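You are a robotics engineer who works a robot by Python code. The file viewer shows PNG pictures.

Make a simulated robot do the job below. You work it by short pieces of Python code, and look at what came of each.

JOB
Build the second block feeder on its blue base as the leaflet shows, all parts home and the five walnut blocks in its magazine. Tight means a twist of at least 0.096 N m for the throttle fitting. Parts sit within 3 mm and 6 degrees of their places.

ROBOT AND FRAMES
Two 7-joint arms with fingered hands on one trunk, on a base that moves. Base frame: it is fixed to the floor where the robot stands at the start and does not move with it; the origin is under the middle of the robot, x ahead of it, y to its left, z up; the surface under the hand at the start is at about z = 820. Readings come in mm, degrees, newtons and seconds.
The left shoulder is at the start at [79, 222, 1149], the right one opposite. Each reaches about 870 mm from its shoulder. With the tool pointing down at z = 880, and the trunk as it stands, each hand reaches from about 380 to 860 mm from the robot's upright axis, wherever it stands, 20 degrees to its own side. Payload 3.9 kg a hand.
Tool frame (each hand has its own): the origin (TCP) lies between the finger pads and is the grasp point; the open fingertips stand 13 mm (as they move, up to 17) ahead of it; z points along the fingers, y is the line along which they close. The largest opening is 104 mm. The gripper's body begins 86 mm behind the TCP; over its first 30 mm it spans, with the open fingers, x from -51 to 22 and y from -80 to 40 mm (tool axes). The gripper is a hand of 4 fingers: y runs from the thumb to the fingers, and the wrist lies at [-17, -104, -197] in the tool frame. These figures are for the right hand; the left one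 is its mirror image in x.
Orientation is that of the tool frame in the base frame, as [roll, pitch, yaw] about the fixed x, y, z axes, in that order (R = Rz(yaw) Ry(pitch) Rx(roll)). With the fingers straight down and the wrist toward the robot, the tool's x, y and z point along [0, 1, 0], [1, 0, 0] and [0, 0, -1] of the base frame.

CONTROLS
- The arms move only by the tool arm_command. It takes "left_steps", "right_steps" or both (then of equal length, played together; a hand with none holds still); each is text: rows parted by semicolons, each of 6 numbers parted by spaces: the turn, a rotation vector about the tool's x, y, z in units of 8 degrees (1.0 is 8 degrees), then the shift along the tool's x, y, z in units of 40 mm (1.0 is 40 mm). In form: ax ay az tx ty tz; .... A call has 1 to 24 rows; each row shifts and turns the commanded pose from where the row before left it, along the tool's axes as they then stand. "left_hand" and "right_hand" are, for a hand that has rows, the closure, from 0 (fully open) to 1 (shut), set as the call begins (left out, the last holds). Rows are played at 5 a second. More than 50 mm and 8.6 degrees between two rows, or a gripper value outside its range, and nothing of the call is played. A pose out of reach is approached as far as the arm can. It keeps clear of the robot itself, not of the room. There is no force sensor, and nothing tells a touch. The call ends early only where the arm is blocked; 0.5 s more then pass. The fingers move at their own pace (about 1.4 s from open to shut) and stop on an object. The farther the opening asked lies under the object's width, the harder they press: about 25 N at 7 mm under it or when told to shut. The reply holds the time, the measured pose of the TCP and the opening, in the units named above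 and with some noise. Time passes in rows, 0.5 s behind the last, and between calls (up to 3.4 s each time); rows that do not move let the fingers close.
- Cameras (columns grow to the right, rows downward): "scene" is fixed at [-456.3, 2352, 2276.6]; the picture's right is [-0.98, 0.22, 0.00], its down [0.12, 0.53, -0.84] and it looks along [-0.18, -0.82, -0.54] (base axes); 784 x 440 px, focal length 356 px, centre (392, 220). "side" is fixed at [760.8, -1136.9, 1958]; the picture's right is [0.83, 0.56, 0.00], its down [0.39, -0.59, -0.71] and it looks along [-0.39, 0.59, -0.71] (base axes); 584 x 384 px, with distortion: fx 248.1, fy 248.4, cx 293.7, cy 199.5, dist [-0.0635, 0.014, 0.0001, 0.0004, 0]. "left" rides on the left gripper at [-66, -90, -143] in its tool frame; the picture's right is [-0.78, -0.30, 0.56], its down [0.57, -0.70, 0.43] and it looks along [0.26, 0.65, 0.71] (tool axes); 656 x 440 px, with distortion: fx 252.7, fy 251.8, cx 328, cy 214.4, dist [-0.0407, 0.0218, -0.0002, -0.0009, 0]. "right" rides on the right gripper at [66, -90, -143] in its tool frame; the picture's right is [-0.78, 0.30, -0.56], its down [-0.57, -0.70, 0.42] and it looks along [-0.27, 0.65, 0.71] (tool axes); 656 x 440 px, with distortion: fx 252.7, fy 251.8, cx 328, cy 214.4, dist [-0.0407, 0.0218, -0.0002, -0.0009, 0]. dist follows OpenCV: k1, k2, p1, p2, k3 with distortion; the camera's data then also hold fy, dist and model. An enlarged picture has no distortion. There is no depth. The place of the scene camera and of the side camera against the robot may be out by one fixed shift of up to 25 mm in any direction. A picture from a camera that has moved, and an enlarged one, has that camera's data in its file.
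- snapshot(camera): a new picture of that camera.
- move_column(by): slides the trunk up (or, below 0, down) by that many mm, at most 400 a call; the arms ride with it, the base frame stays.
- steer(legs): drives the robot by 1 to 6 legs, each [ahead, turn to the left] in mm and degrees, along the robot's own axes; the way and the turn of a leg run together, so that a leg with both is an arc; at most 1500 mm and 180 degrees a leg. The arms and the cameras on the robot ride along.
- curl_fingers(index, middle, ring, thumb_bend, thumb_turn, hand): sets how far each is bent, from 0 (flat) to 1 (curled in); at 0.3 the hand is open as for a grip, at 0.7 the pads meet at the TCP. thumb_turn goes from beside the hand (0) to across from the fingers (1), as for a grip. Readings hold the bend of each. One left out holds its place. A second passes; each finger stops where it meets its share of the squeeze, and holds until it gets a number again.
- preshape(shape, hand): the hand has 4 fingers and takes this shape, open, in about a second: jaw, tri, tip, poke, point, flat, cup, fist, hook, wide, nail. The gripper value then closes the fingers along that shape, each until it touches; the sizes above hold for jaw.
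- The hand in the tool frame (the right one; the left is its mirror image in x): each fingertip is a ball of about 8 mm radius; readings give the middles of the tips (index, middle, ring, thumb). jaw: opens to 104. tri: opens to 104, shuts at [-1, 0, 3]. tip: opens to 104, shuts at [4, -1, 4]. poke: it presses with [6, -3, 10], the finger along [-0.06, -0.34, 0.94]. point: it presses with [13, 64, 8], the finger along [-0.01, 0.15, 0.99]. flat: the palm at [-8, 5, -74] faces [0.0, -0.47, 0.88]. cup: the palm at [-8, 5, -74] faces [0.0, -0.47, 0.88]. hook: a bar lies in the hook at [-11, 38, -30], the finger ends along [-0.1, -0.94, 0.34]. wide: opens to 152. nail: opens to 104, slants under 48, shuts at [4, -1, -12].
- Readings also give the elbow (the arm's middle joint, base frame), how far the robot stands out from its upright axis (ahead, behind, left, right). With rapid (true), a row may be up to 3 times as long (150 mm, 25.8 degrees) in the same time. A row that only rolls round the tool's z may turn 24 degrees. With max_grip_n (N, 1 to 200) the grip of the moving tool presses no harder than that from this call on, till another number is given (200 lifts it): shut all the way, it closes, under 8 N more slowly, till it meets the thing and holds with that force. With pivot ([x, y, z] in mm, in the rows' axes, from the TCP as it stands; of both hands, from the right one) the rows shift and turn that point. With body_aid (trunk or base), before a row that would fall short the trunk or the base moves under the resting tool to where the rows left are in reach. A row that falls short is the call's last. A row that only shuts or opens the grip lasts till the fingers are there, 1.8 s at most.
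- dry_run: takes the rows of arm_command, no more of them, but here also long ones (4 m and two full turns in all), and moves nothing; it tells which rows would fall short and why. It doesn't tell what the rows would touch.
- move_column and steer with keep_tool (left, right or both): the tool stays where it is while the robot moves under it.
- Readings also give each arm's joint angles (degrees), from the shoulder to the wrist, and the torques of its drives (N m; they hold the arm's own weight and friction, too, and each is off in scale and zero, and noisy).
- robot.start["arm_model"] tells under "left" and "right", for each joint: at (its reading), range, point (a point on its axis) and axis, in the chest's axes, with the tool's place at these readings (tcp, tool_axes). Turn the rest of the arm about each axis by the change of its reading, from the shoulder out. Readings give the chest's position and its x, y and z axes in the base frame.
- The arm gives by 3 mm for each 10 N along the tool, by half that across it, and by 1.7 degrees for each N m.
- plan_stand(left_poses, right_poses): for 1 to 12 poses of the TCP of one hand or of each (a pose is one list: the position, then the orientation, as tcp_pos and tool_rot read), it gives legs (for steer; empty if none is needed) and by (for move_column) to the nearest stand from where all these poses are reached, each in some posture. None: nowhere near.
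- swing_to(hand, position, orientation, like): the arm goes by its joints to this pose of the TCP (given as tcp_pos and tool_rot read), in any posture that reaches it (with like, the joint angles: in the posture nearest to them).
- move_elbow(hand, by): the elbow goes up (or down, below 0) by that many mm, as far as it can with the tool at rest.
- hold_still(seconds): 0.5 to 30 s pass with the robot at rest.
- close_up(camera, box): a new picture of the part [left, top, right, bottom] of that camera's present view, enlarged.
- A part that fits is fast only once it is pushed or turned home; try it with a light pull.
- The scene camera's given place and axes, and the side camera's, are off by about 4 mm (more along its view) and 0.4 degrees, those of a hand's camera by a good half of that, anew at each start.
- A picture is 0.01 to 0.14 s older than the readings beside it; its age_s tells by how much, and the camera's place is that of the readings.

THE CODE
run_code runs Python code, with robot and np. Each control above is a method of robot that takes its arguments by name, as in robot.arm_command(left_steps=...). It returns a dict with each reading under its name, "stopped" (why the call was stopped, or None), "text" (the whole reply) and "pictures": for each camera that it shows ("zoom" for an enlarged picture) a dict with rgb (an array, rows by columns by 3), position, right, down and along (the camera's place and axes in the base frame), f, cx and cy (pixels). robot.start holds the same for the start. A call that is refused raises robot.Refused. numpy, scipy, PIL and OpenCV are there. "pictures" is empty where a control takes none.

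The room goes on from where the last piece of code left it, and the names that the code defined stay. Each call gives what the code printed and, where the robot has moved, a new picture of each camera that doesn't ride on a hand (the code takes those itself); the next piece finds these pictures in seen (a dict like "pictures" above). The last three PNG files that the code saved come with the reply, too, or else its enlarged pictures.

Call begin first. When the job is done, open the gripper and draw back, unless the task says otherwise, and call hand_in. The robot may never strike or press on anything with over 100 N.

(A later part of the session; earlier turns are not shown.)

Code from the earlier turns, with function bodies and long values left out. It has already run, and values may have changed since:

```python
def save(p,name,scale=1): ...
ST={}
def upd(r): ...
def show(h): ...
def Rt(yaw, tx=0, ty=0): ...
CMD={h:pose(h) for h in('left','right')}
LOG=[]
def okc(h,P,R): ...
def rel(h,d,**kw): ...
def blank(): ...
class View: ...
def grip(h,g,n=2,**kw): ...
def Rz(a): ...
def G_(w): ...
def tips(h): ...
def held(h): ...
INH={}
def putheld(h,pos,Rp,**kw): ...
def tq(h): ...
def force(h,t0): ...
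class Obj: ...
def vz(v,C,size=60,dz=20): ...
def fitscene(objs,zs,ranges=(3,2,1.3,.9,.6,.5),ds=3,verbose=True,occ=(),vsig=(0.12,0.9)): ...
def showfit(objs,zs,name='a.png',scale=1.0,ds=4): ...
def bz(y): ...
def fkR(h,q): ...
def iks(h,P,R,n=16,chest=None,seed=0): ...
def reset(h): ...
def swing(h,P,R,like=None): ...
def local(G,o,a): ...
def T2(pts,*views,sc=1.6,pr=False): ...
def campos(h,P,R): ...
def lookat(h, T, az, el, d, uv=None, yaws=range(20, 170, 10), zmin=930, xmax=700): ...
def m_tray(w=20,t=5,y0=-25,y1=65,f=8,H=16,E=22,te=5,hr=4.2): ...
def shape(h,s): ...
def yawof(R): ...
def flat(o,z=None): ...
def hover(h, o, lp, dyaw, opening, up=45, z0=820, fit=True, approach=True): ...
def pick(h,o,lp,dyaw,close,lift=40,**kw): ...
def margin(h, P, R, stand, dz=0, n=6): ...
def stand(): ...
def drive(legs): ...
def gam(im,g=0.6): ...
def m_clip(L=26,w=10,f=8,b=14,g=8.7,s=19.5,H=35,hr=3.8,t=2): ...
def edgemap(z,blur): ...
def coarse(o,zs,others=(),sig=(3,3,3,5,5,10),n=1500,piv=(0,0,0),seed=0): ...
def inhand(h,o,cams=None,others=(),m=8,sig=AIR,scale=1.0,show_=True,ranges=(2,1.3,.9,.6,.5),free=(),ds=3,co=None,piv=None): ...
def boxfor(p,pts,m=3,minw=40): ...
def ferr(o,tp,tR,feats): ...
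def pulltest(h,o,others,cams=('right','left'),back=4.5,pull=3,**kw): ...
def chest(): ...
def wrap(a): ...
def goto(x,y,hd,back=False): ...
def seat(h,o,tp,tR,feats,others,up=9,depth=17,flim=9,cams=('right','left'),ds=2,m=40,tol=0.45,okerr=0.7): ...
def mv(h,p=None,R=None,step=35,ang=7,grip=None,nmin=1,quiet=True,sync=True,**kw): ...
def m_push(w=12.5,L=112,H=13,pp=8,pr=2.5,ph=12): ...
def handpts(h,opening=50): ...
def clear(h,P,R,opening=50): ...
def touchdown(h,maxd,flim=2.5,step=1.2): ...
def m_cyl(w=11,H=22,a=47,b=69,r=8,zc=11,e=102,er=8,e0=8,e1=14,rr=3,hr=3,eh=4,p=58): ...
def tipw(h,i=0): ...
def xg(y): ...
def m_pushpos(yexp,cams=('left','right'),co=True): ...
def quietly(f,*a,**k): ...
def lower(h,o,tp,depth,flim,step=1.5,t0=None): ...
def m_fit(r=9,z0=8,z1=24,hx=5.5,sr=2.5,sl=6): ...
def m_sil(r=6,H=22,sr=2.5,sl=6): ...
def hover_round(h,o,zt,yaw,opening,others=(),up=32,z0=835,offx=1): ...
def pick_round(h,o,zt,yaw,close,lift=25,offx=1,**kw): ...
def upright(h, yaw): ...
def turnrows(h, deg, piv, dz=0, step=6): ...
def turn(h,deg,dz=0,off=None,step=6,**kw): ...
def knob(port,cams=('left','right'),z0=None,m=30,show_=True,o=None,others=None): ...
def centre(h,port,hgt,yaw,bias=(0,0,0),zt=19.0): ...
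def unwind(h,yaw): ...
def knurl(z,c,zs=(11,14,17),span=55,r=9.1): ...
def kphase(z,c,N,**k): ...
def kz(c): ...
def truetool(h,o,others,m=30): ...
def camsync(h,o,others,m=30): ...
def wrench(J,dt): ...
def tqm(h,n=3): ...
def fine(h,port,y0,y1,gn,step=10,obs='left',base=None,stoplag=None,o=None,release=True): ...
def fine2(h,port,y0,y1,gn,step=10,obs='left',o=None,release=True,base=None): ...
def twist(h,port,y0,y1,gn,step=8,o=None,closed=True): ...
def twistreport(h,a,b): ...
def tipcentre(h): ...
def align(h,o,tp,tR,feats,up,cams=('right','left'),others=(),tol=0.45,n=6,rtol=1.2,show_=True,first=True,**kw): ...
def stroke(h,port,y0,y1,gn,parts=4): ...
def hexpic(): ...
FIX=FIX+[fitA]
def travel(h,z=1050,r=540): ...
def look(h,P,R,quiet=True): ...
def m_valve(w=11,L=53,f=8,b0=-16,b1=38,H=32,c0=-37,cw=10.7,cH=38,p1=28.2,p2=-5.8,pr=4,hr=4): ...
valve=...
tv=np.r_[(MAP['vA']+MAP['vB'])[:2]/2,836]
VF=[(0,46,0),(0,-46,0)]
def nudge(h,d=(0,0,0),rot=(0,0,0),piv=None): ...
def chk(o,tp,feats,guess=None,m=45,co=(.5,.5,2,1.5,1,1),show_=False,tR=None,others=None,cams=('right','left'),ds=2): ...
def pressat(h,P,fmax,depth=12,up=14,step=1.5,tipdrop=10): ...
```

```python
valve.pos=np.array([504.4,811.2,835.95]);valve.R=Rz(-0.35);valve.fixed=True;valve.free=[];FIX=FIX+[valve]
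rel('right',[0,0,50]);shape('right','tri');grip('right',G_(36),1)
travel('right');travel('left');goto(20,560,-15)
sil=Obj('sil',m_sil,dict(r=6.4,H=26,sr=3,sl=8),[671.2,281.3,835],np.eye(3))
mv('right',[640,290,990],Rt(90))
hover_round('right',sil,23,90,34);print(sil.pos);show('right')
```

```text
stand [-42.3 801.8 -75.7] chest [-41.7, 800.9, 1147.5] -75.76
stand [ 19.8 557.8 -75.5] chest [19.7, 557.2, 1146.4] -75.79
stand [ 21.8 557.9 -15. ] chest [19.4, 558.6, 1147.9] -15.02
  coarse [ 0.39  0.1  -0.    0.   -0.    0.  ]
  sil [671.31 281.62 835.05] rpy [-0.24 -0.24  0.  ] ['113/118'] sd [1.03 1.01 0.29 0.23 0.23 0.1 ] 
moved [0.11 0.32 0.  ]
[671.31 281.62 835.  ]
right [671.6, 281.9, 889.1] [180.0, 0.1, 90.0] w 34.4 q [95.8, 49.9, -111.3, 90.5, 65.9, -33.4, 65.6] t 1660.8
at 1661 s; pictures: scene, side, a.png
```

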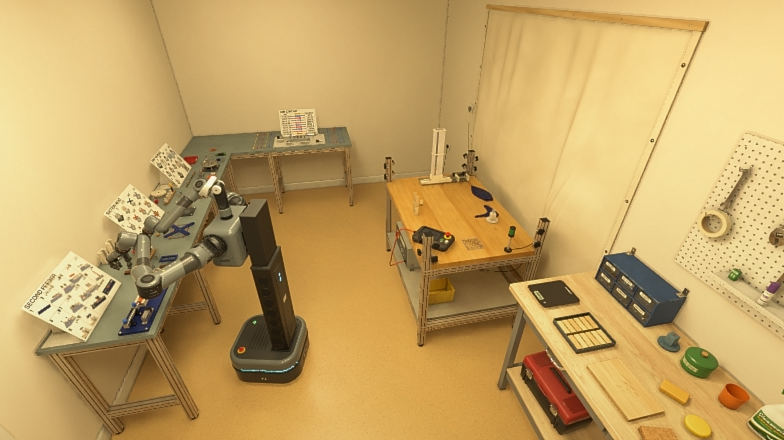

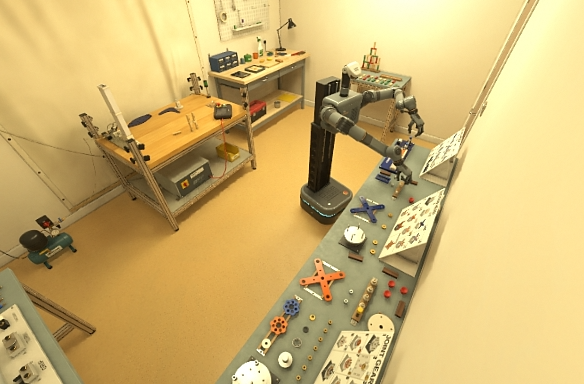

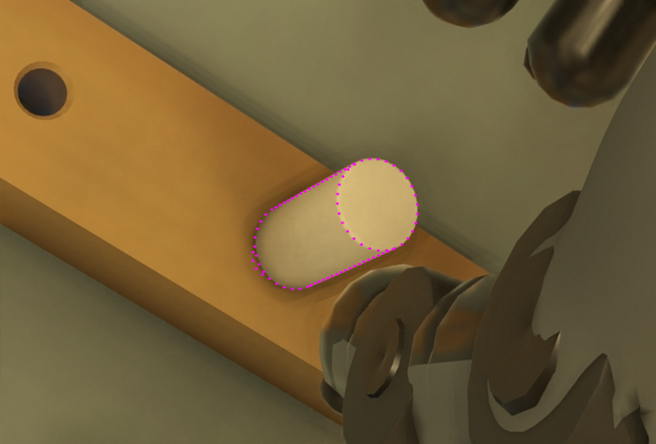

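```python
sil.pos[0]-=1.0
if pick_round('right',sil,22.5,90,0,lift=45,max_grip_n=15):
    travel('right');drive([[0,45]])
    vp2=valve.w([0,-6,32.1]);vp1=valve.w([0,28,32.1])
    P=[570,1050,925];R=Rt(48,-10,-5)
    if okc('left',P,R): mv('left',P,R)
    else: print(okc.t[:200])
    fR=upright('right',105);print(okc('right',vp2+[0,0,24],Rt(105)))
    putheld('right',vp2+[0,0,90],fR);putheld('right',vp2+[0,0,24],fR,step=15);show('right');tips('right')
    inhand('right',sil,('right','left'),FIX,co=(2,2,2,5,5,.01),m=35,ds=1.5,sig=(3,3,3,5,5,.1),free=['sr','sl']);print(INH['right'][0])
```

```text
right w 4.9 [[7.0, 6.8, 3.1], [-10.9, 8.2, 4.4], [-29.9, -7.0, -62.0], [-0.2, -13.3, 2.0]] tq [19.57, 3.35, 8.67, -1.26, -0.86, 0.39, -0.03]
  lift F [-0.3  0.4 -0.9] [0.21 0.17 0.  ]
  lift F [ 2.4  0.1 -2.7] [0.81 0.67 0.  ]
  lift F [ 1.5 -0.1 -2.1] [-0.19  0.47  1.  ]
  lift F [ 0.4 -0.1 -0.6] [-0.19  1.07 -1.7 ]
right w 5.3 [[7.0, 6.8, 3.1], [-10.9, 8.2, 4.4], [-30.5, -4.8, -64.3], [-0.2, -13.3, 2.0]] tq [20.27, 3.15, 9.14, -1.86, -0.99, 0.42, -0.02]
stand [ 18.5 557.6  29.5] chest [20.2, 557.5, 1147.1] 29.67
True
right [505.1, 807.3, 914.7] [-180.0, 0.0, 105.0] w 4.4 q [106.3, 47.7, -110.5, 121.4, 58.0, -69.3, 120.5] t 1682.5
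right w 4.4 [[7.0, 6.2, 4.1], [-11.7, 6.7, 2.8], [-30.4, -4.1, -64.3], [0.0, -12.2, 2.5]] tq [15.95, 2.76, 8.68, -1.24, -1.45, -0.32, 0.01]
  coarse [-1.3  -0.28  3.65  0.92 -0.87 -0.  ]
  sil [504.2  805.61 894.63] rpy [-0.01 -1.83 15.01] ['28/30', '59/75'] sd [0.07 0.17 0.11 0.37 0.21 0.1 ] {'sr': 2.7, 'sl': 10.2}
  clipA (fixed) ['75/78']
  clipB (fixed) ['174/250']
  guide (fixed) ['284/401']
  push (fixed) ['22/39']
  cyl (fixed) ['22/22', '195/220']
  fitB (fixed) ['76/124']
  fitA (fixed) []
  valve (fixed) ['265/284', '231/274']
[-0.92 -0.52 19.97]
at 1682 s; pictures: scene, side, a.png
```

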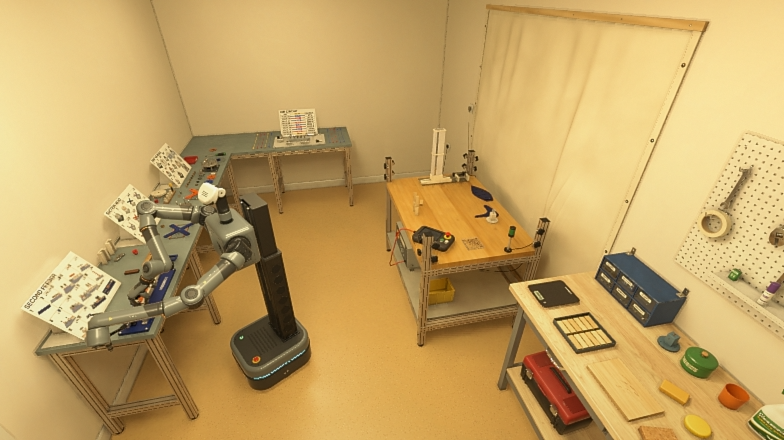

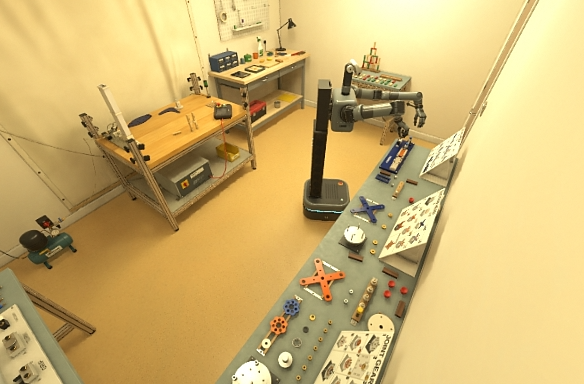

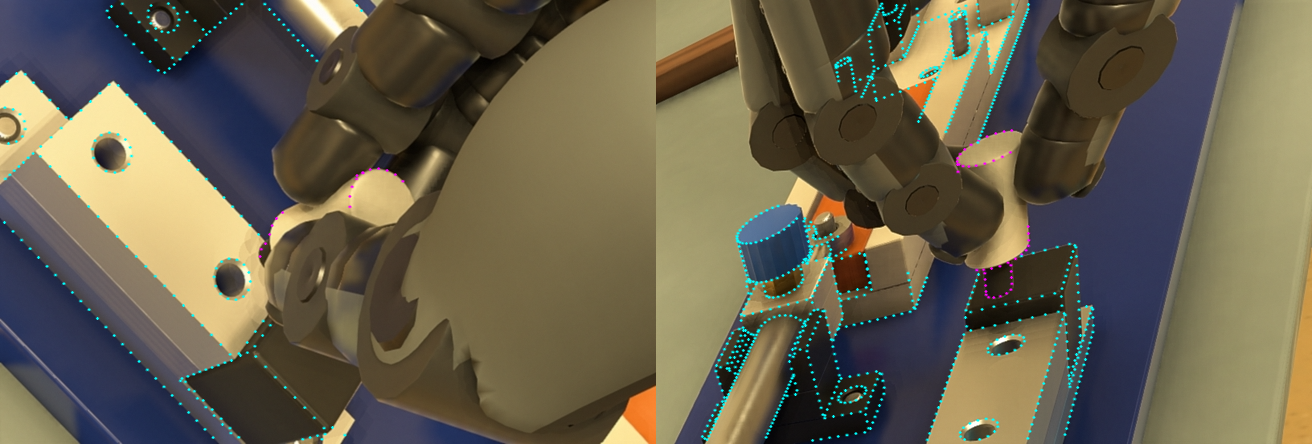

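```python
sil.par.update(sr=2.8,sl=10);SSF=[(0,0,-10)];KS=dict(m=35,ds=1.5,sig=(3,3,3,3,3,.1))
fR=upright('right',110)
e=align('right',sil,vp2,fR,SSF,12.5,others=FIX,tol=0.35,rtol=1.2,show_=False,**KS)
if e<0.6:
    t0=lower('right',sil,vp2,18,7,step=1.2)
    inhand('right',sil,('right','left'),FIX,co=(.5,.5,4,2,2,.01),**KS);print(sil.pos-vp2);tips('right')
```

```text
align 0 [[0.83, -0.32, 12.25]] rot [-0.31  0.3  -0.  ] ['27/30', '69/80']
 align 1 [[0.74, -0.01, 12.32]] rot [-0.51  0.37 -0.  ] ['24/28', '69/78']
 align 2 [[-0.24, -0.25, 12.48]] rot [-0.4   0.25 -0.  ] ['27/30', '66/79']
height,lag,Fz: [(11.3, 1.0, 0.0), (10.1, 1.3, 1.0), (8.9, 1.1, 1.3), (7.7, -0.8, -0.1), (6.5, 0.8, 0.3), (5.3, 2.0, 1.2), (4.1, 0.6, 1.2), (2.9, 0.4, 1.3), (1.7, 0.5, -0.4), (0.5, 1.5, 0.9), (-0.7, 2.2, 0.1), (-1.9, 2.7, -4.8), (-3.1, 3.8, -8.3)] Fxy [-1.5  0.2]
  coarse [ 0.56  0.52  3.13 -0.85 -0.65  0.  ]
  sil [504.46 804.85 868.06] rpy [-1.19 -0.36 20.01] ['24/26', '45/54'] sd [0.11 0.17 0.12 0.38 0.33 0.1 ] 
  clipA (fixed) ['12/12', '39/55']
  clipB (fixed) ['181/257']
  guide (fixed) ['111/136']
  push (fixed) ['1/5']
  cyl (fixed) ['160/168']
  fitB (fixed) []
  fitA (fixed) ['14/18']
  valve (fixed) ['255/258', '240/255']
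[ 0.09 -0.35  0.01]
right w 3.9 [[7.0, 6.2, 4.1], [-11.0, 7.2, 3.2], [-30.4, -4.1, -64.3], [0.0, -12.2, 2.5]] tq [12.88, 1.14, 5.77, 0.39, -0.19, 0.47, -0.05]
at 1691 s; pictures: scene, side, x.png, a.png
```

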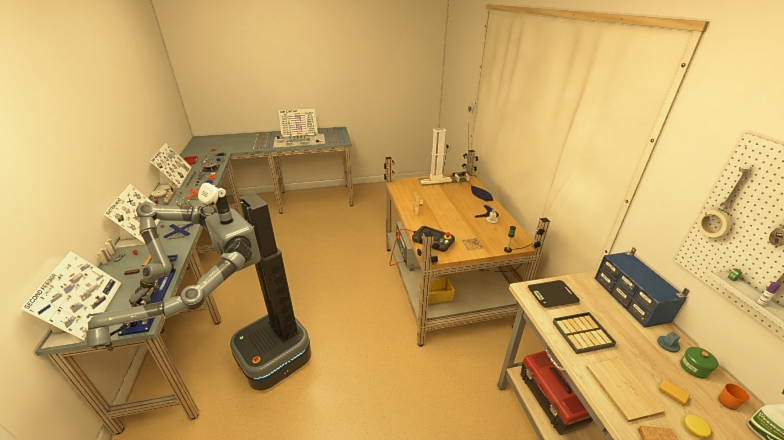

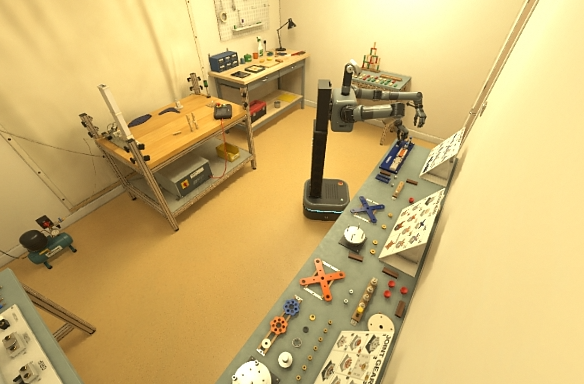

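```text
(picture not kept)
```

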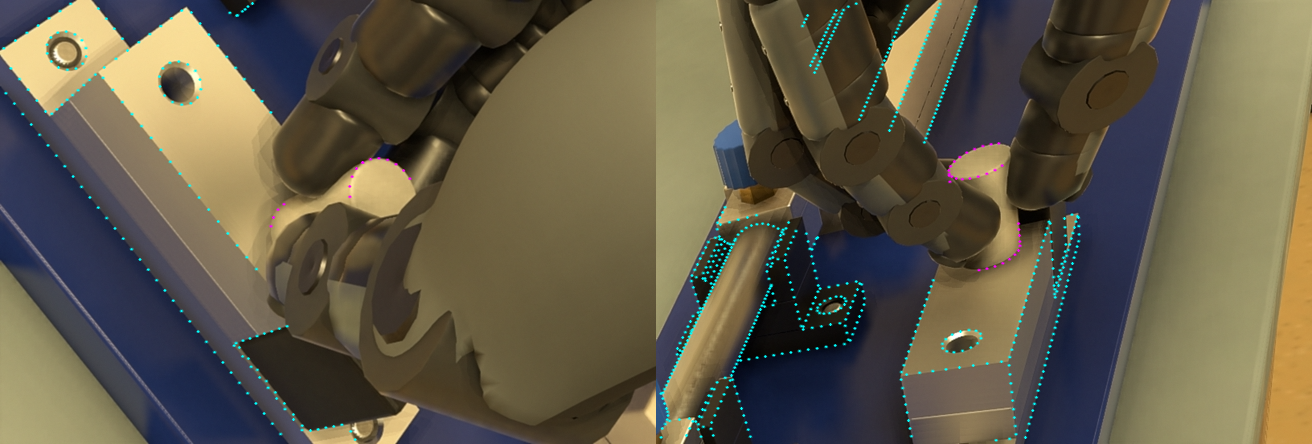

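```python
import inspect
r=pulltest('right',sil,FIX,back=3.1,pull=2.5,ds=1.5,m=35)
print(r, sil.pos, vp2)
```

```text
pull F [0.08 0.19 5.35] err [ 0.49  0.51 -1.3 ] part moved [-0.   -0.16  0.06]
0.0647559703376146 [504.46 804.85 868.06] [504.36 805.2  868.05]
at 1693 s; pictures: scene, side, 3129_zoom.png, 3131_zoom.png
```

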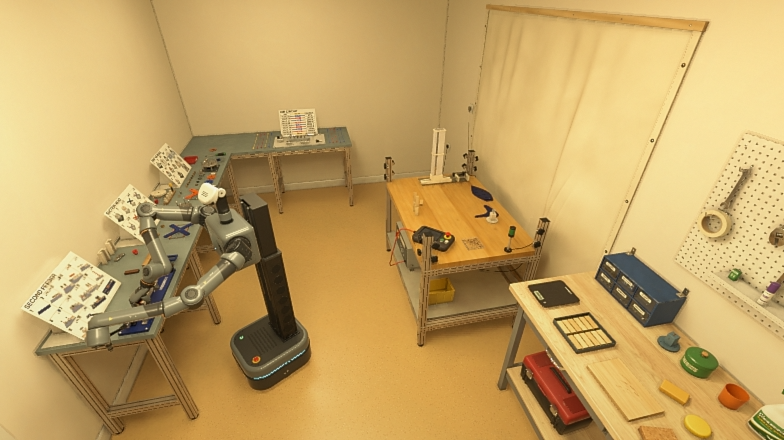

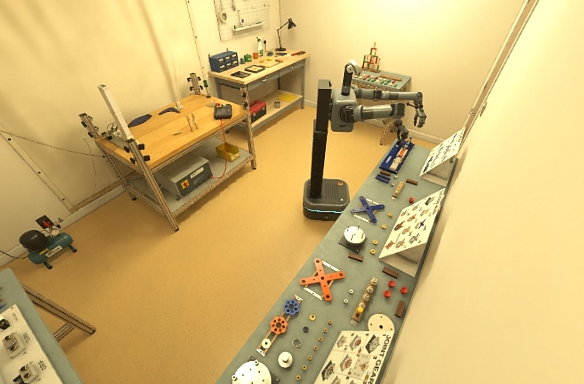

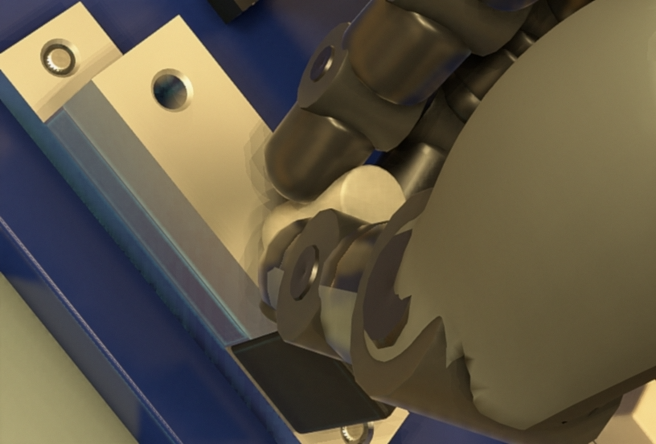

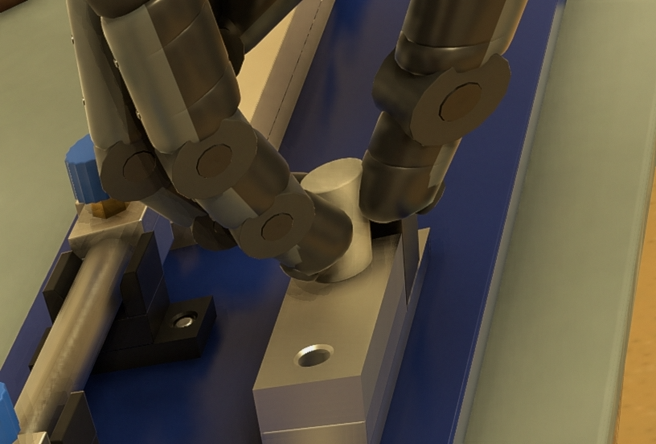

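```python
grip('right',G_(30),2)
rel('right',[0,0,45],step=15)
sil1=Obj('sil1',m_sil,dict(r=6.4,H=26,sr=2.8,sl=10),sil.pos.copy(),np.eye(3),fixed=True)
FIX.append(sil1)
rel('right',[0,0,50])
travel('right'); travel('left')
goto(20,558,-15)
print(chest())
blank()
```

```text
stand [ 16.5 557.4 -15.3] chest [19.1, 557.6, 1151.2] -15.19
(array([  19.1,  557.6, 1151.2]), np.float64(-15.18828596856904))
at 1706 s; pictures: scene, side, x.png
```

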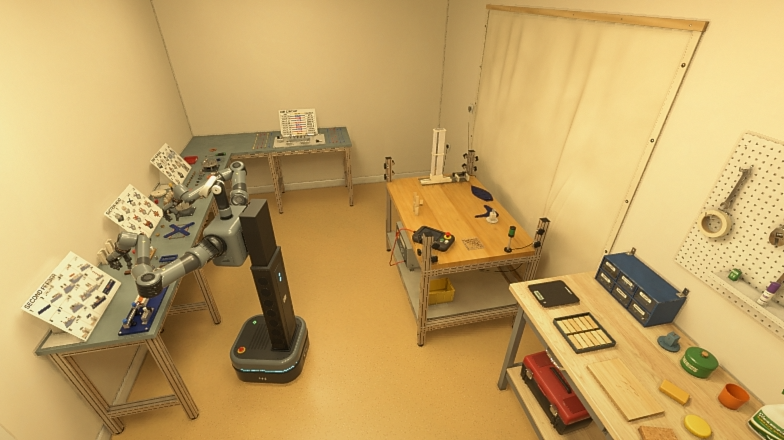

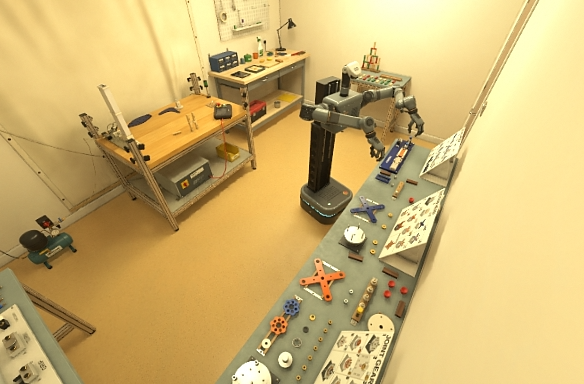

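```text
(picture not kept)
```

```python
sil=Obj('sil',m_sil,dict(r=6.4,H=26,sr=2.8,sl=10),np.array([670.5,193.3,835.]),np.eye(3))
print(okc('right',[670.5,193.3,960],Rt(90)), okc.t[:200])
grip('right',G_(34),1)
mv('right',[670.5,193.3,960],Rt(90))
hover_round('right',sil,23,90,34)
print(sil.pos)
```

```text
True every row is in reach
right fingertips at the last pose, as now bent (base frame): [[694.0, 202.0, 956.0], [694.0, 182.0, 956.0], [664.0, 163.0, 1014.0], [647.0, 193.0, 957.0]]
  coarse [ 1.07  0.85 -0.    0.    0.   -0.  ]
  sil [671.28 194.44 835.06] rpy [-0.17 -0.07 -0.  ] ['101/114'] sd [1.03 1.01 0.29 0.23 0.25 0.1 ] 
moved [0.78 1.14 0.  ]
[671.28 194.44 835.  ]
at 1710 s; pictures: scene, side, a.png
```

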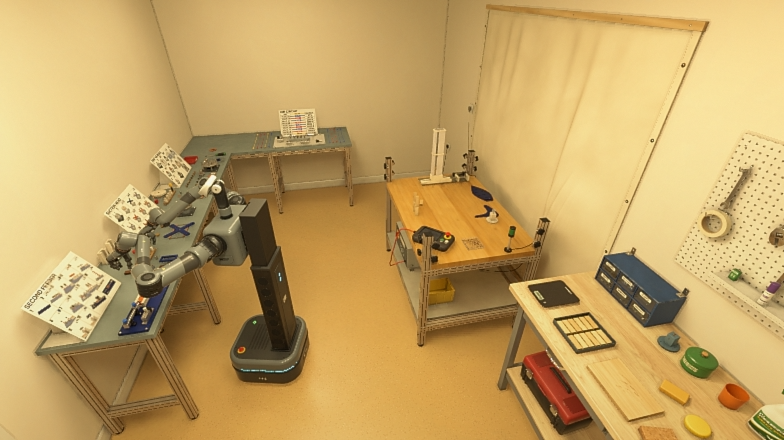

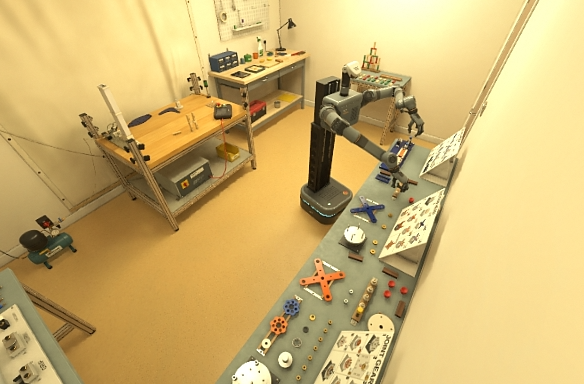

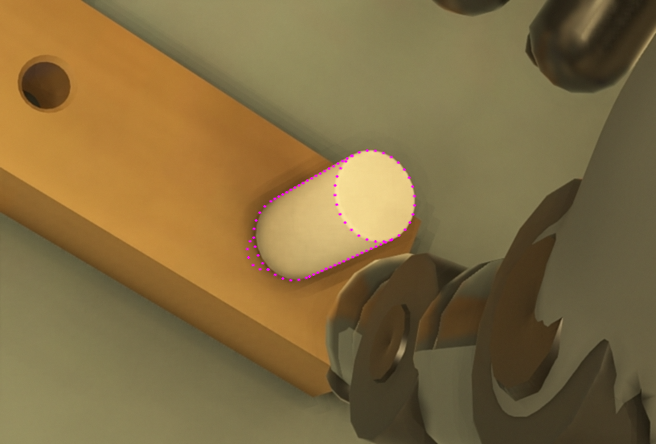

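```python
pick_round('right',sil,22.5,90,0,lift=45,max_grip_n=15)
v=View('right'); z=vz(v,held('right')[0],70); save(z,'a.png')
```

```text
right w 4.1 [[6.8, 8.1, 3.8], [-10.5, 7.8, 4.2], [-29.7, -6.8, -57.8], [-0.5, -12.8, 2.7]] tq [20.3, 3.4, 8.66, -1.89, -0.95, 0.77, 0.03]
  lift F [-3.  -0.1  2.9] [-0.32 -0.75 -1.28]
  lift F [-2.3 -0.1  2.9] [ 0.18 -0.55  0.42]
  lift F [-2.  -0.3  2.5] [ 0.38 -0.25 -0.78]
  lift F [-2.9 -0.2  2.9] [-0.02 -0.05 -0.48]
right w 4.2 [[7.3, 6.9, 4.3], [-10.7, 6.8, 4.5], [-29.6, -4.7, -64.3], [-0.2, -12.8, 2.5]] tq [20.71, 3.33, 9.57, -2.26, -0.97, 0.67, -0.05]
right no landmarks
at 1719 s; pictures: scene, side, a.png
```

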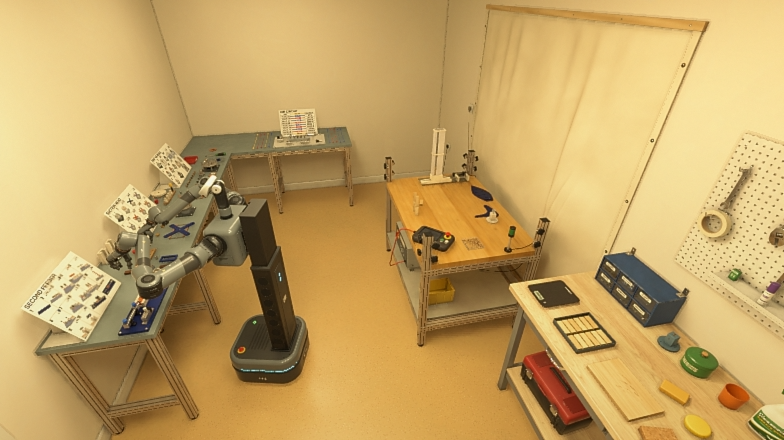

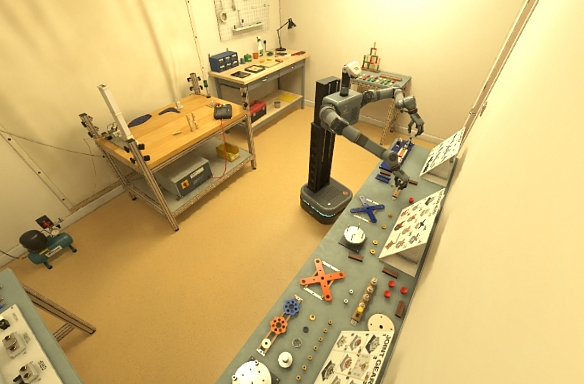

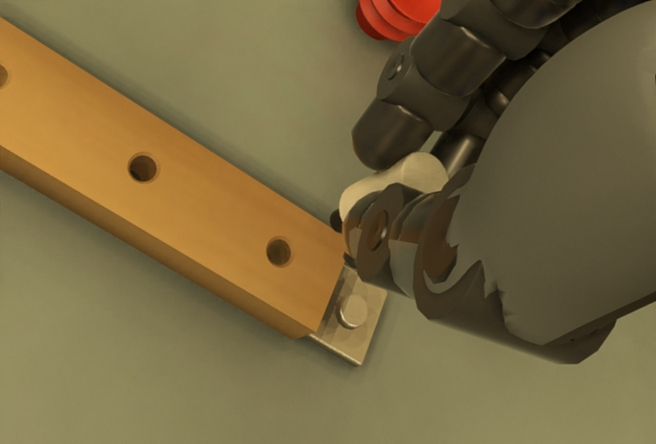

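```python
travel('right')
goto(20,558,30)
mv('left',[570,1050,1030],Rt(48,-10,-5)); mv('left',[570,1060,925],Rt(48,-10,-5))
fR=upright('right',108)
putheld('right',vp1+[0,0,80],fR)
putheld('right',vp1+[0,0,24],fR)
inhand('right',sil,cams=('right','left'),others=FIX,co=(2,2,2,5,5,.01),**KS)
print(held('right'))
```

```text
stand [ 24.5 557.2  29.4] chest [19.8, 558.8, 1146.8] 29.53
  coarse [-1.32 -0.22  1.71  0.43  0.87  0.01]
  sil [503.77 837.55 892.79] rpy [ 0.33  0.78 17.92] ['31/33', '57/75'] sd [0.07 0.13 0.13 0.28 0.28 0.1 ] 
  clipA (fixed) ['97/117', '38/55']
  clipB (fixed) ['200/260']
  guide (fixed) ['193/234']
  push (fixed) ['21/36']
  cyl (fixed) ['25/29', '155/174']
  fitB (fixed) ['8/22']
  fitA (fixed) ['56/70']
  valve (fixed) ['217/236', '249/272']
  sil1 (fixed) ['7/11', '16/25']
(array([503.77, 837.55, 892.79]), array([[ 0.95, -0.31,  0.01],
       [ 0.31,  0.95, -0.  ],
       [-0.01,  0.01,  1.  ]]))
at 1732 s; pictures: scene, side, a.png
```

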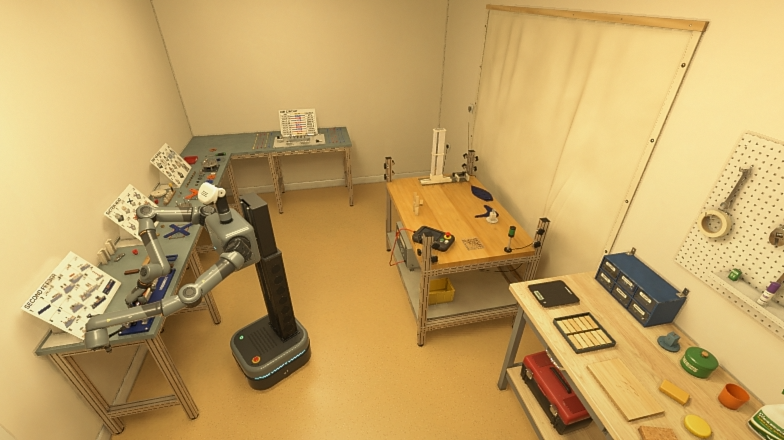

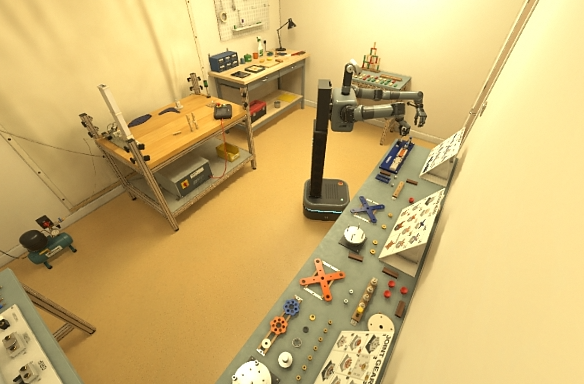

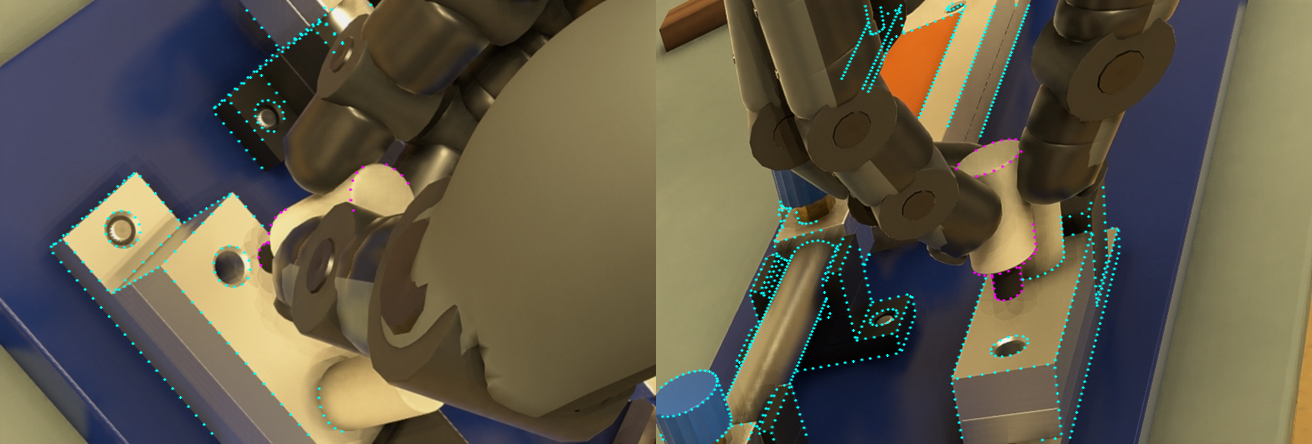

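```python
align('right',sil,vp1,fR,SSF,12.5,others=FIX,tol=0.35,**KS)
r=lower('right',sil,vp1,18,7,step=1.2)
print(r)
chk(sil,vp1,SSF,m=35,co=(.5,.5,2,1.5,1,.01),show_=True,tR=fR,others=FIX,ds=1.5)
```

```text
align 0 [[-0.39, -0.29, 11.83]] rot [-0.37  0.04 -0.  ] ['25/25', '47/67']
 align 1 [[1.02, 1.03, 12.62]] rot [-0.13 -0.1  -0.  ] ['35/36', '50/72']
 align 2 [[0.54, 0.82, 12.09]] rot [-0.14 -0.06 -0.  ] ['36/36', '51/71']
 align 3 [[-0.53, -0.0, 13.05]] rot [-0.44 -0.49 -0.  ] ['29/30', '58/69']
 align 4 [[-0.29, 0.17, 12.86]] rot [-0.48 -0.59 -0.  ] ['33/34', '58/72']
height,lag,Fz: [(11.7, 0.6, 0.0), (10.5, -0.8, -0.0), (9.3, -0.1, 1.4), (8.1, -0.3, -0.9), (6.9, 0.0, 0.1), (5.7, 0.4, -0.1), (4.5, 0.3, -0.6), (3.3, -1.4, 0.1), (2.1, -0.3, -1.4), (0.9, -0.3, -1.4), (-0.3, 0.6, -1.0), (-1.5, 1.7, -5.4), (-2.7, 2.8, -7.1)] Fxy [0.9 2.3]
[17.21  3.34  8.7  -0.97 -1.3  -0.38 -0.06]
errs [[0.51, -0.84, 10.51]] rpy [ 0.35  3.55 17.97]
at 1742 s; pictures: scene, side, a.png
```

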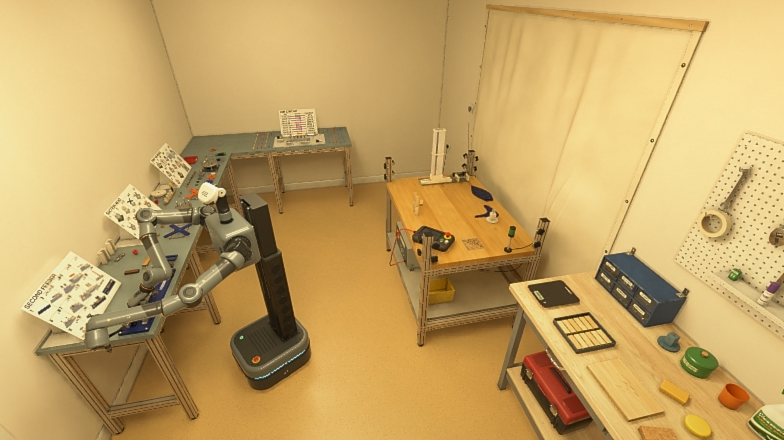

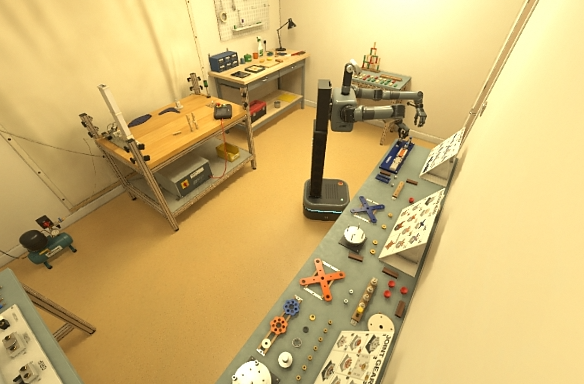

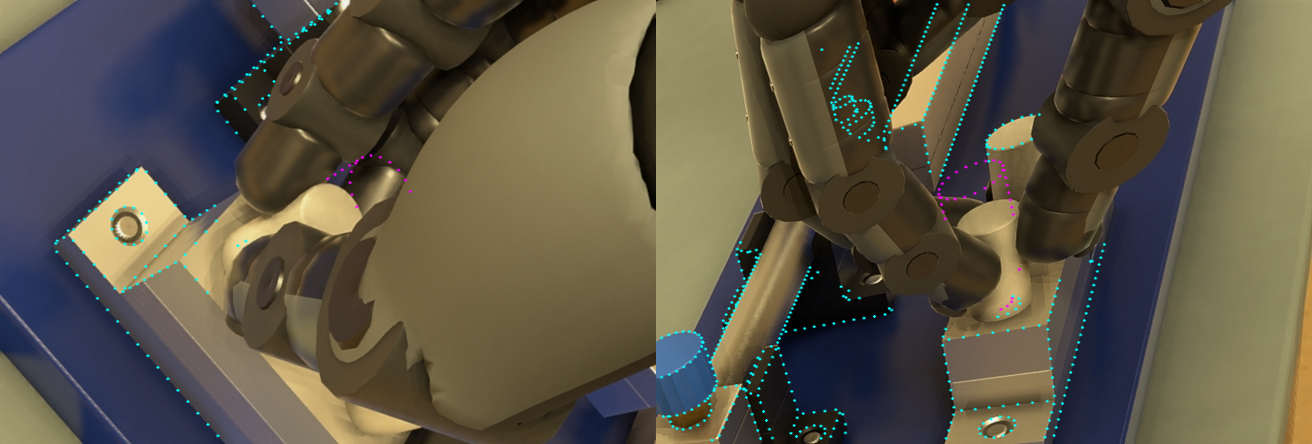

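```python
sil.pos=vp1.copy(); sil.R=fR.copy()
chk(sil,vp1,SSF,m=35,co=(.5,.5,1.5,1.0,1,.01),show_=True,tR=fR,others=FIX,ds=1.5)
r=pulltest('right',sil,FIX,back=2.7,pull=2.5,ds=1.5,m=35)
print(r, sil.pos-vp1)
```

```text
errs [[0.21, -0.45, 0.08]] rpy [-1.32 -0.1  17.98]
pull F [-0.21 -0.88  6.44] err [-0.82 -0.56 -1.98] part moved [-0.05 -0.1   0.01]
0.012952994080592362 [ 0.13 -0.23  0.07]
at 1744 s; pictures: scene, side, a.png
```

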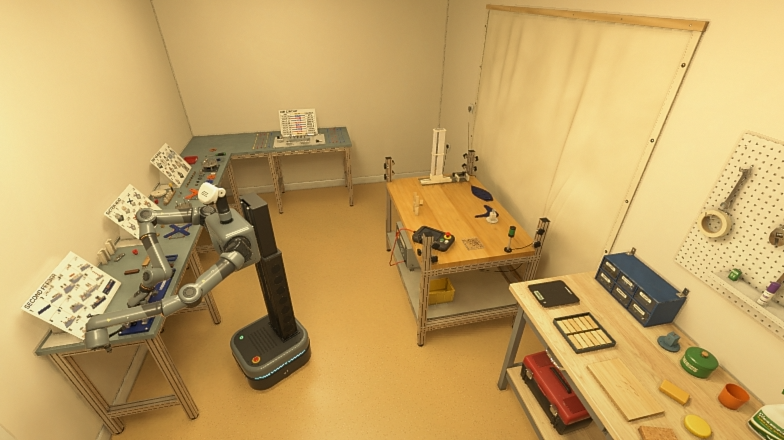

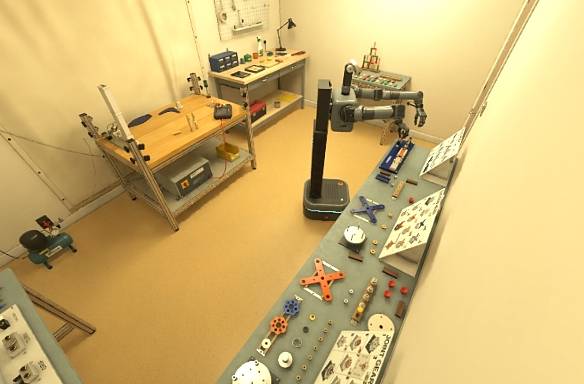

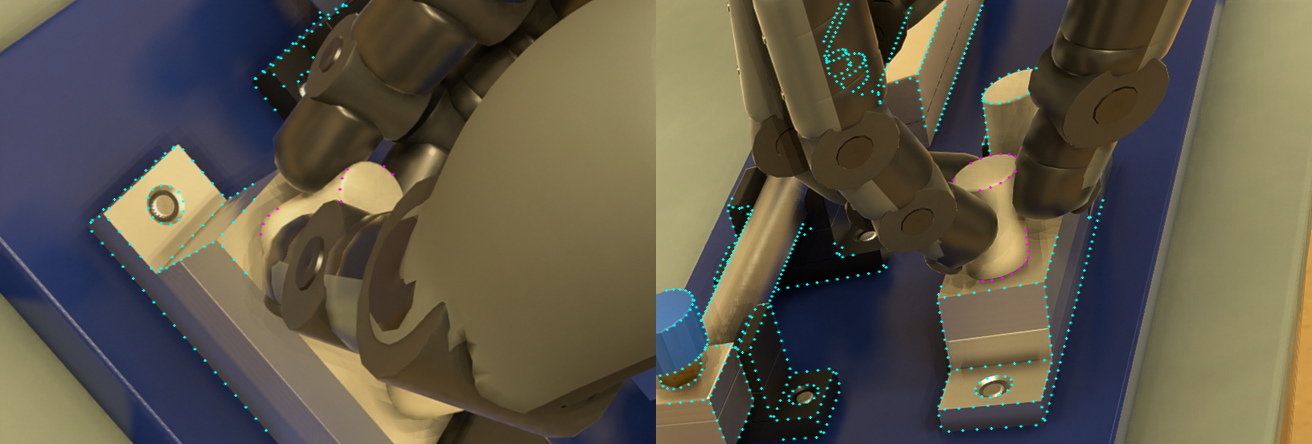

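```python
grip('right',G_(30),2)
rel('right',[0,0,45],step=15)
sil2=Obj('sil2',m_sil,dict(r=6.4,H=26,sr=2.8,sl=10),sil.pos.copy(),np.eye(3),fixed=True)
FIX.append(sil2)
rel('right',[0,0,50])
grip('right',G_(60),1,max_grip_n=200)
v=View('left'); z=vz(v,vp1*0.5+vp2*0.5,130); save(z,'b.png')
travel('right'); travel('left')
goto(17,662,0)
r=lookat('right',np.array([800,690,905.]),180,30,260)
print(r)
import glob; print(sorted(glob.glob('*.png'))[:60])
```

```text
left no landmarks
stand [ 23.8 558.5  91.7] chest [20.4, 557.9, 1147.4] 91.87
stand [ 15.7 666.4  91.8] chest [15.4, 666.1, 1146.1] 91.91
stand [ 15.4 663.8  -0.9] chest [16.0, 664.3, 1146.9] -1.08
(array([677.06, 573.67, 938.61]), array([[ 0.38,  0.86,  0.34],
       [ 0.93, -0.34, -0.17],
       [-0.04,  0.38, -0.93]]))
['a.png', 'b.png', 'l.png', 'leaf.png', 'p1.png', 'p2.png', 'p3.png', 'r.png', 't1.png', 't2.png', 'x.png', 'z1.png', 'z2.png']
at 1764 s; pictures: scene, side, b.png
```

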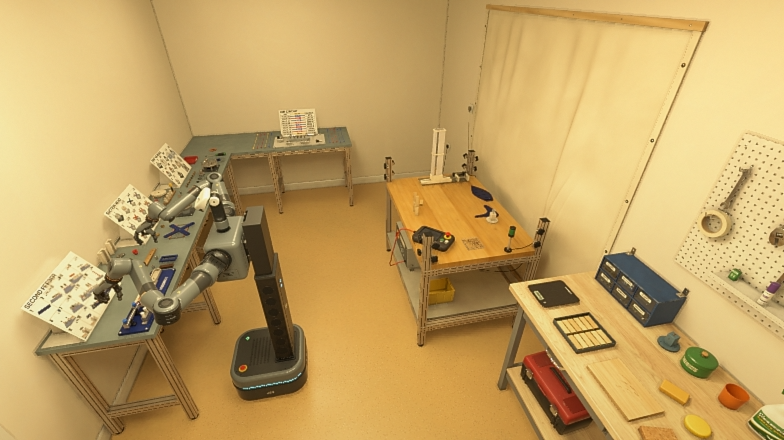

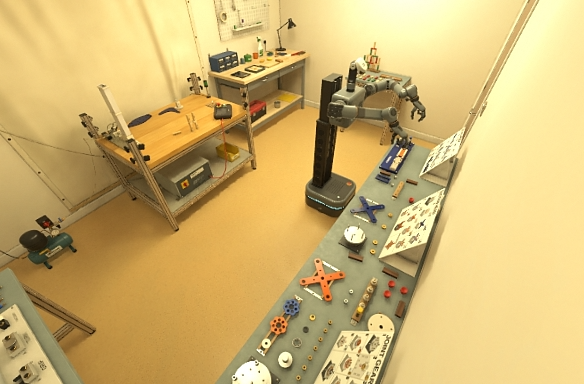

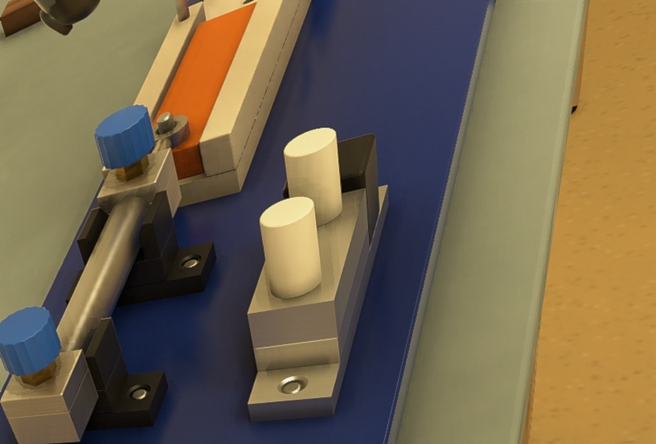

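View leaf.png

```text
The path leaf.png is not an absolute path, it should start with `/`. Maybe you meant /leaf.png?
```

```python
import os; print(os.getcwd())
from PIL import Image
for f in ['leaf.png','p1.png','p2.png','p3.png']:
    print(f,Image.open(f).size)
Image.open('leaf.png').save('a.png'); Image.open('p3.png').save('b.png')
```

```text
/workdir/runs/start0
leaf.png (1080, 792)
p1.png (1232, 672)
p2.png (1232, 672)
p3.png (1300, 700)
at 1764 s; pictures: a.png, b.png
```

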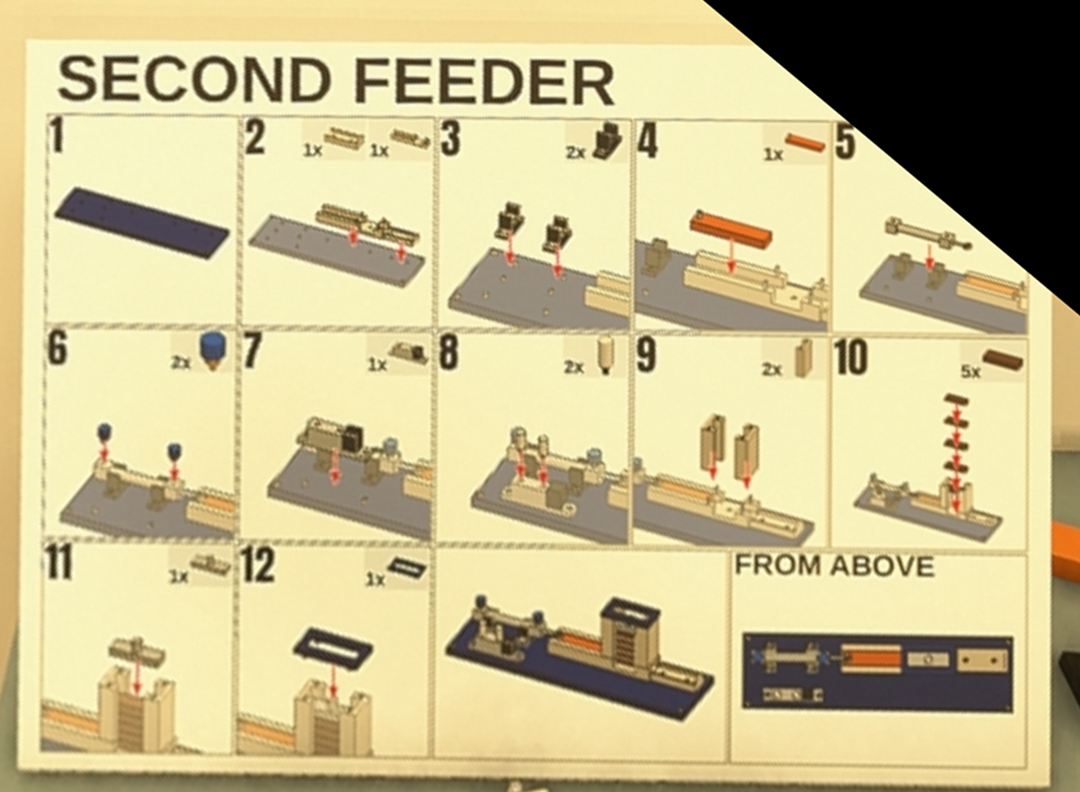

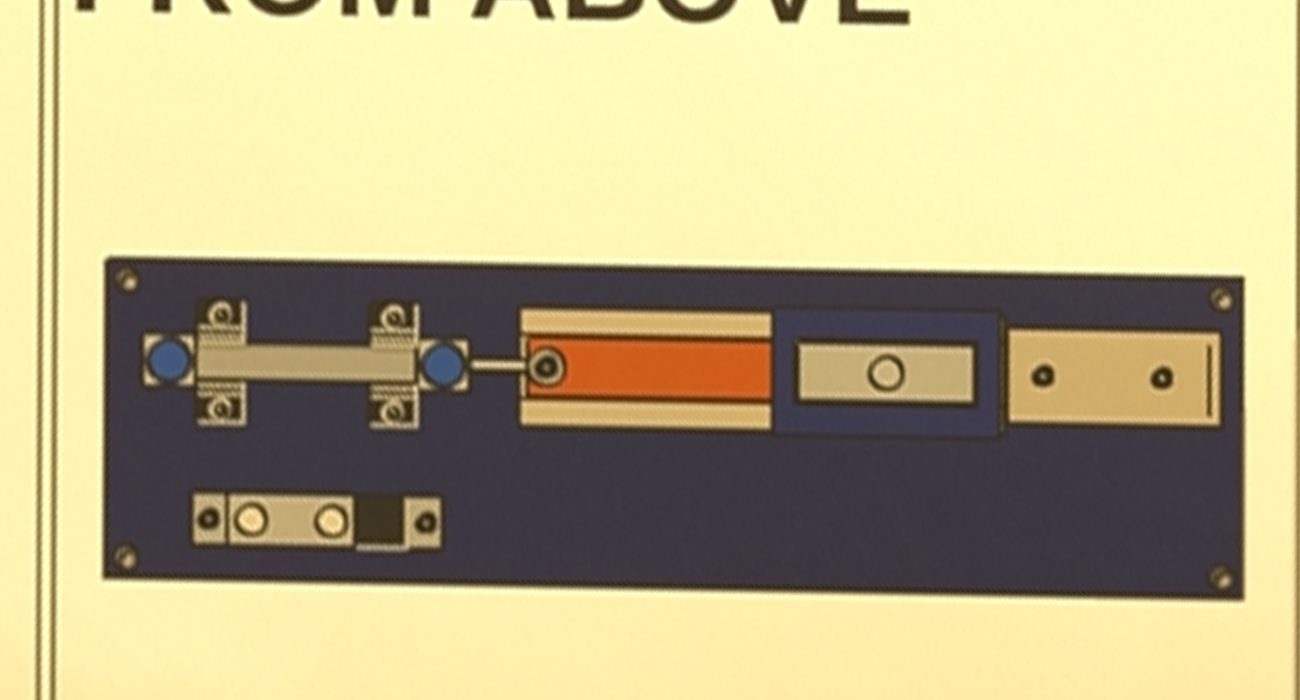

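```python
goto(150,240,0)
print(chest())
T=np.array([920,195,860.])
r1=lookat('right',T,180,40,260,xmax=860,zmin=950); print(r1)
r2=lookat('left',T,150,40,260,xmax=860,zmin=950,yaws=range(-20,150,10)); print(r2)
for h,r in (('right',r1),('left',r2)):
    if r is not None: print(h,clear(h,r[0],r[1],60))
blank()
```

```text
stand [ 16.4 666.1 -72.1] chest [16.5, 664.0, 1146.9] -72.12
stand [154.3 239.6 -71.9] chest [154.8, 239.5, 1146.5] -71.93
stand [153.  241.4   0.6] chest [153.2, 240.4, 1146.4] 0.62
(array([ 153.2,  240.4, 1146.4]), np.float64(0.6245617164485269))
(array([844.91,  84.17, 952.33]), array([[ 0.12,  0.94,  0.32],
       [ 0.94, -0.  , -0.34],
       [-0.32,  0.34, -0.88]]))
None
right {'leafL': (272, 28), 'leafS': (-43, 0), 'wall': (60, 5)}
at 1774 s; pictures: scene, side, x.png
```

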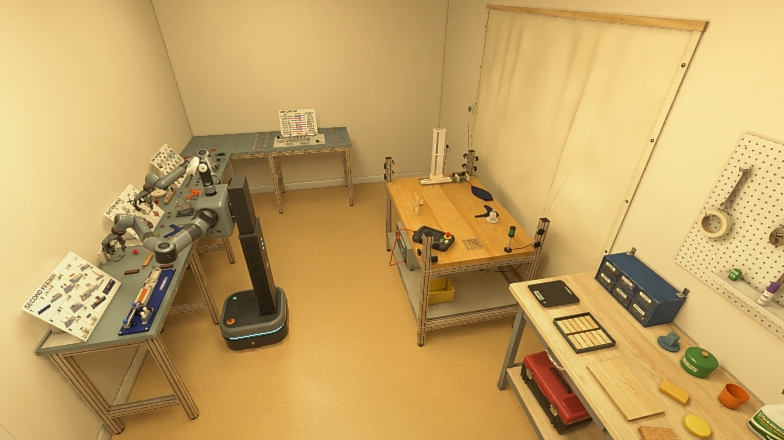

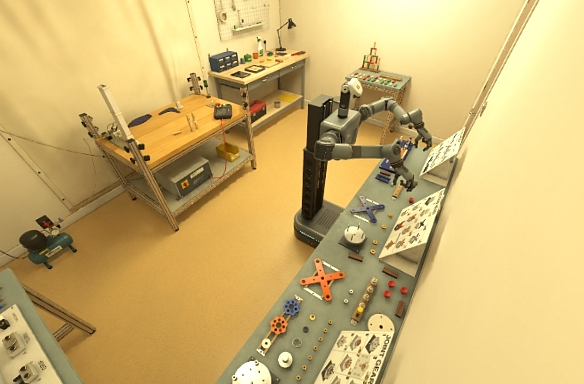

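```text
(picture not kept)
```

```python
VS=[]
for P,R in (([830,300,960],Rt(90)),([830,330,960],Rt(45)),([850,250,980],Rt(90,0,0))):
    c=clear('left',P,R,60); ok=okc('left',P,R); print(P,c,ok)
    if ok and min(v[0] for v in c.values())>20:
        if not VS: mv('left',[700,350,1030],Rt(90))
        v=look('left',P,R)
        VS.append((v,vz(v,np.array([920,195,860.]),200)))
im=np.hstack([z['rgb'] for v,z in VS]); Image.fromarray(im).save('a.png')
```

```text
[830, 300, 960] {'leafL': (123, 16), 'leafS': (158, 29), 'wall': (64, 2)} True
[830, 330, 960] {'leafL': (80, 14), 'leafS': (175, 6), 'wall': (52, 2)} True
[850, 250, 980] {'leafL': (173, 16), 'leafS': (122, 29), 'wall': (44, 2)} True
at 1781 s; pictures: scene, side, a.png
```

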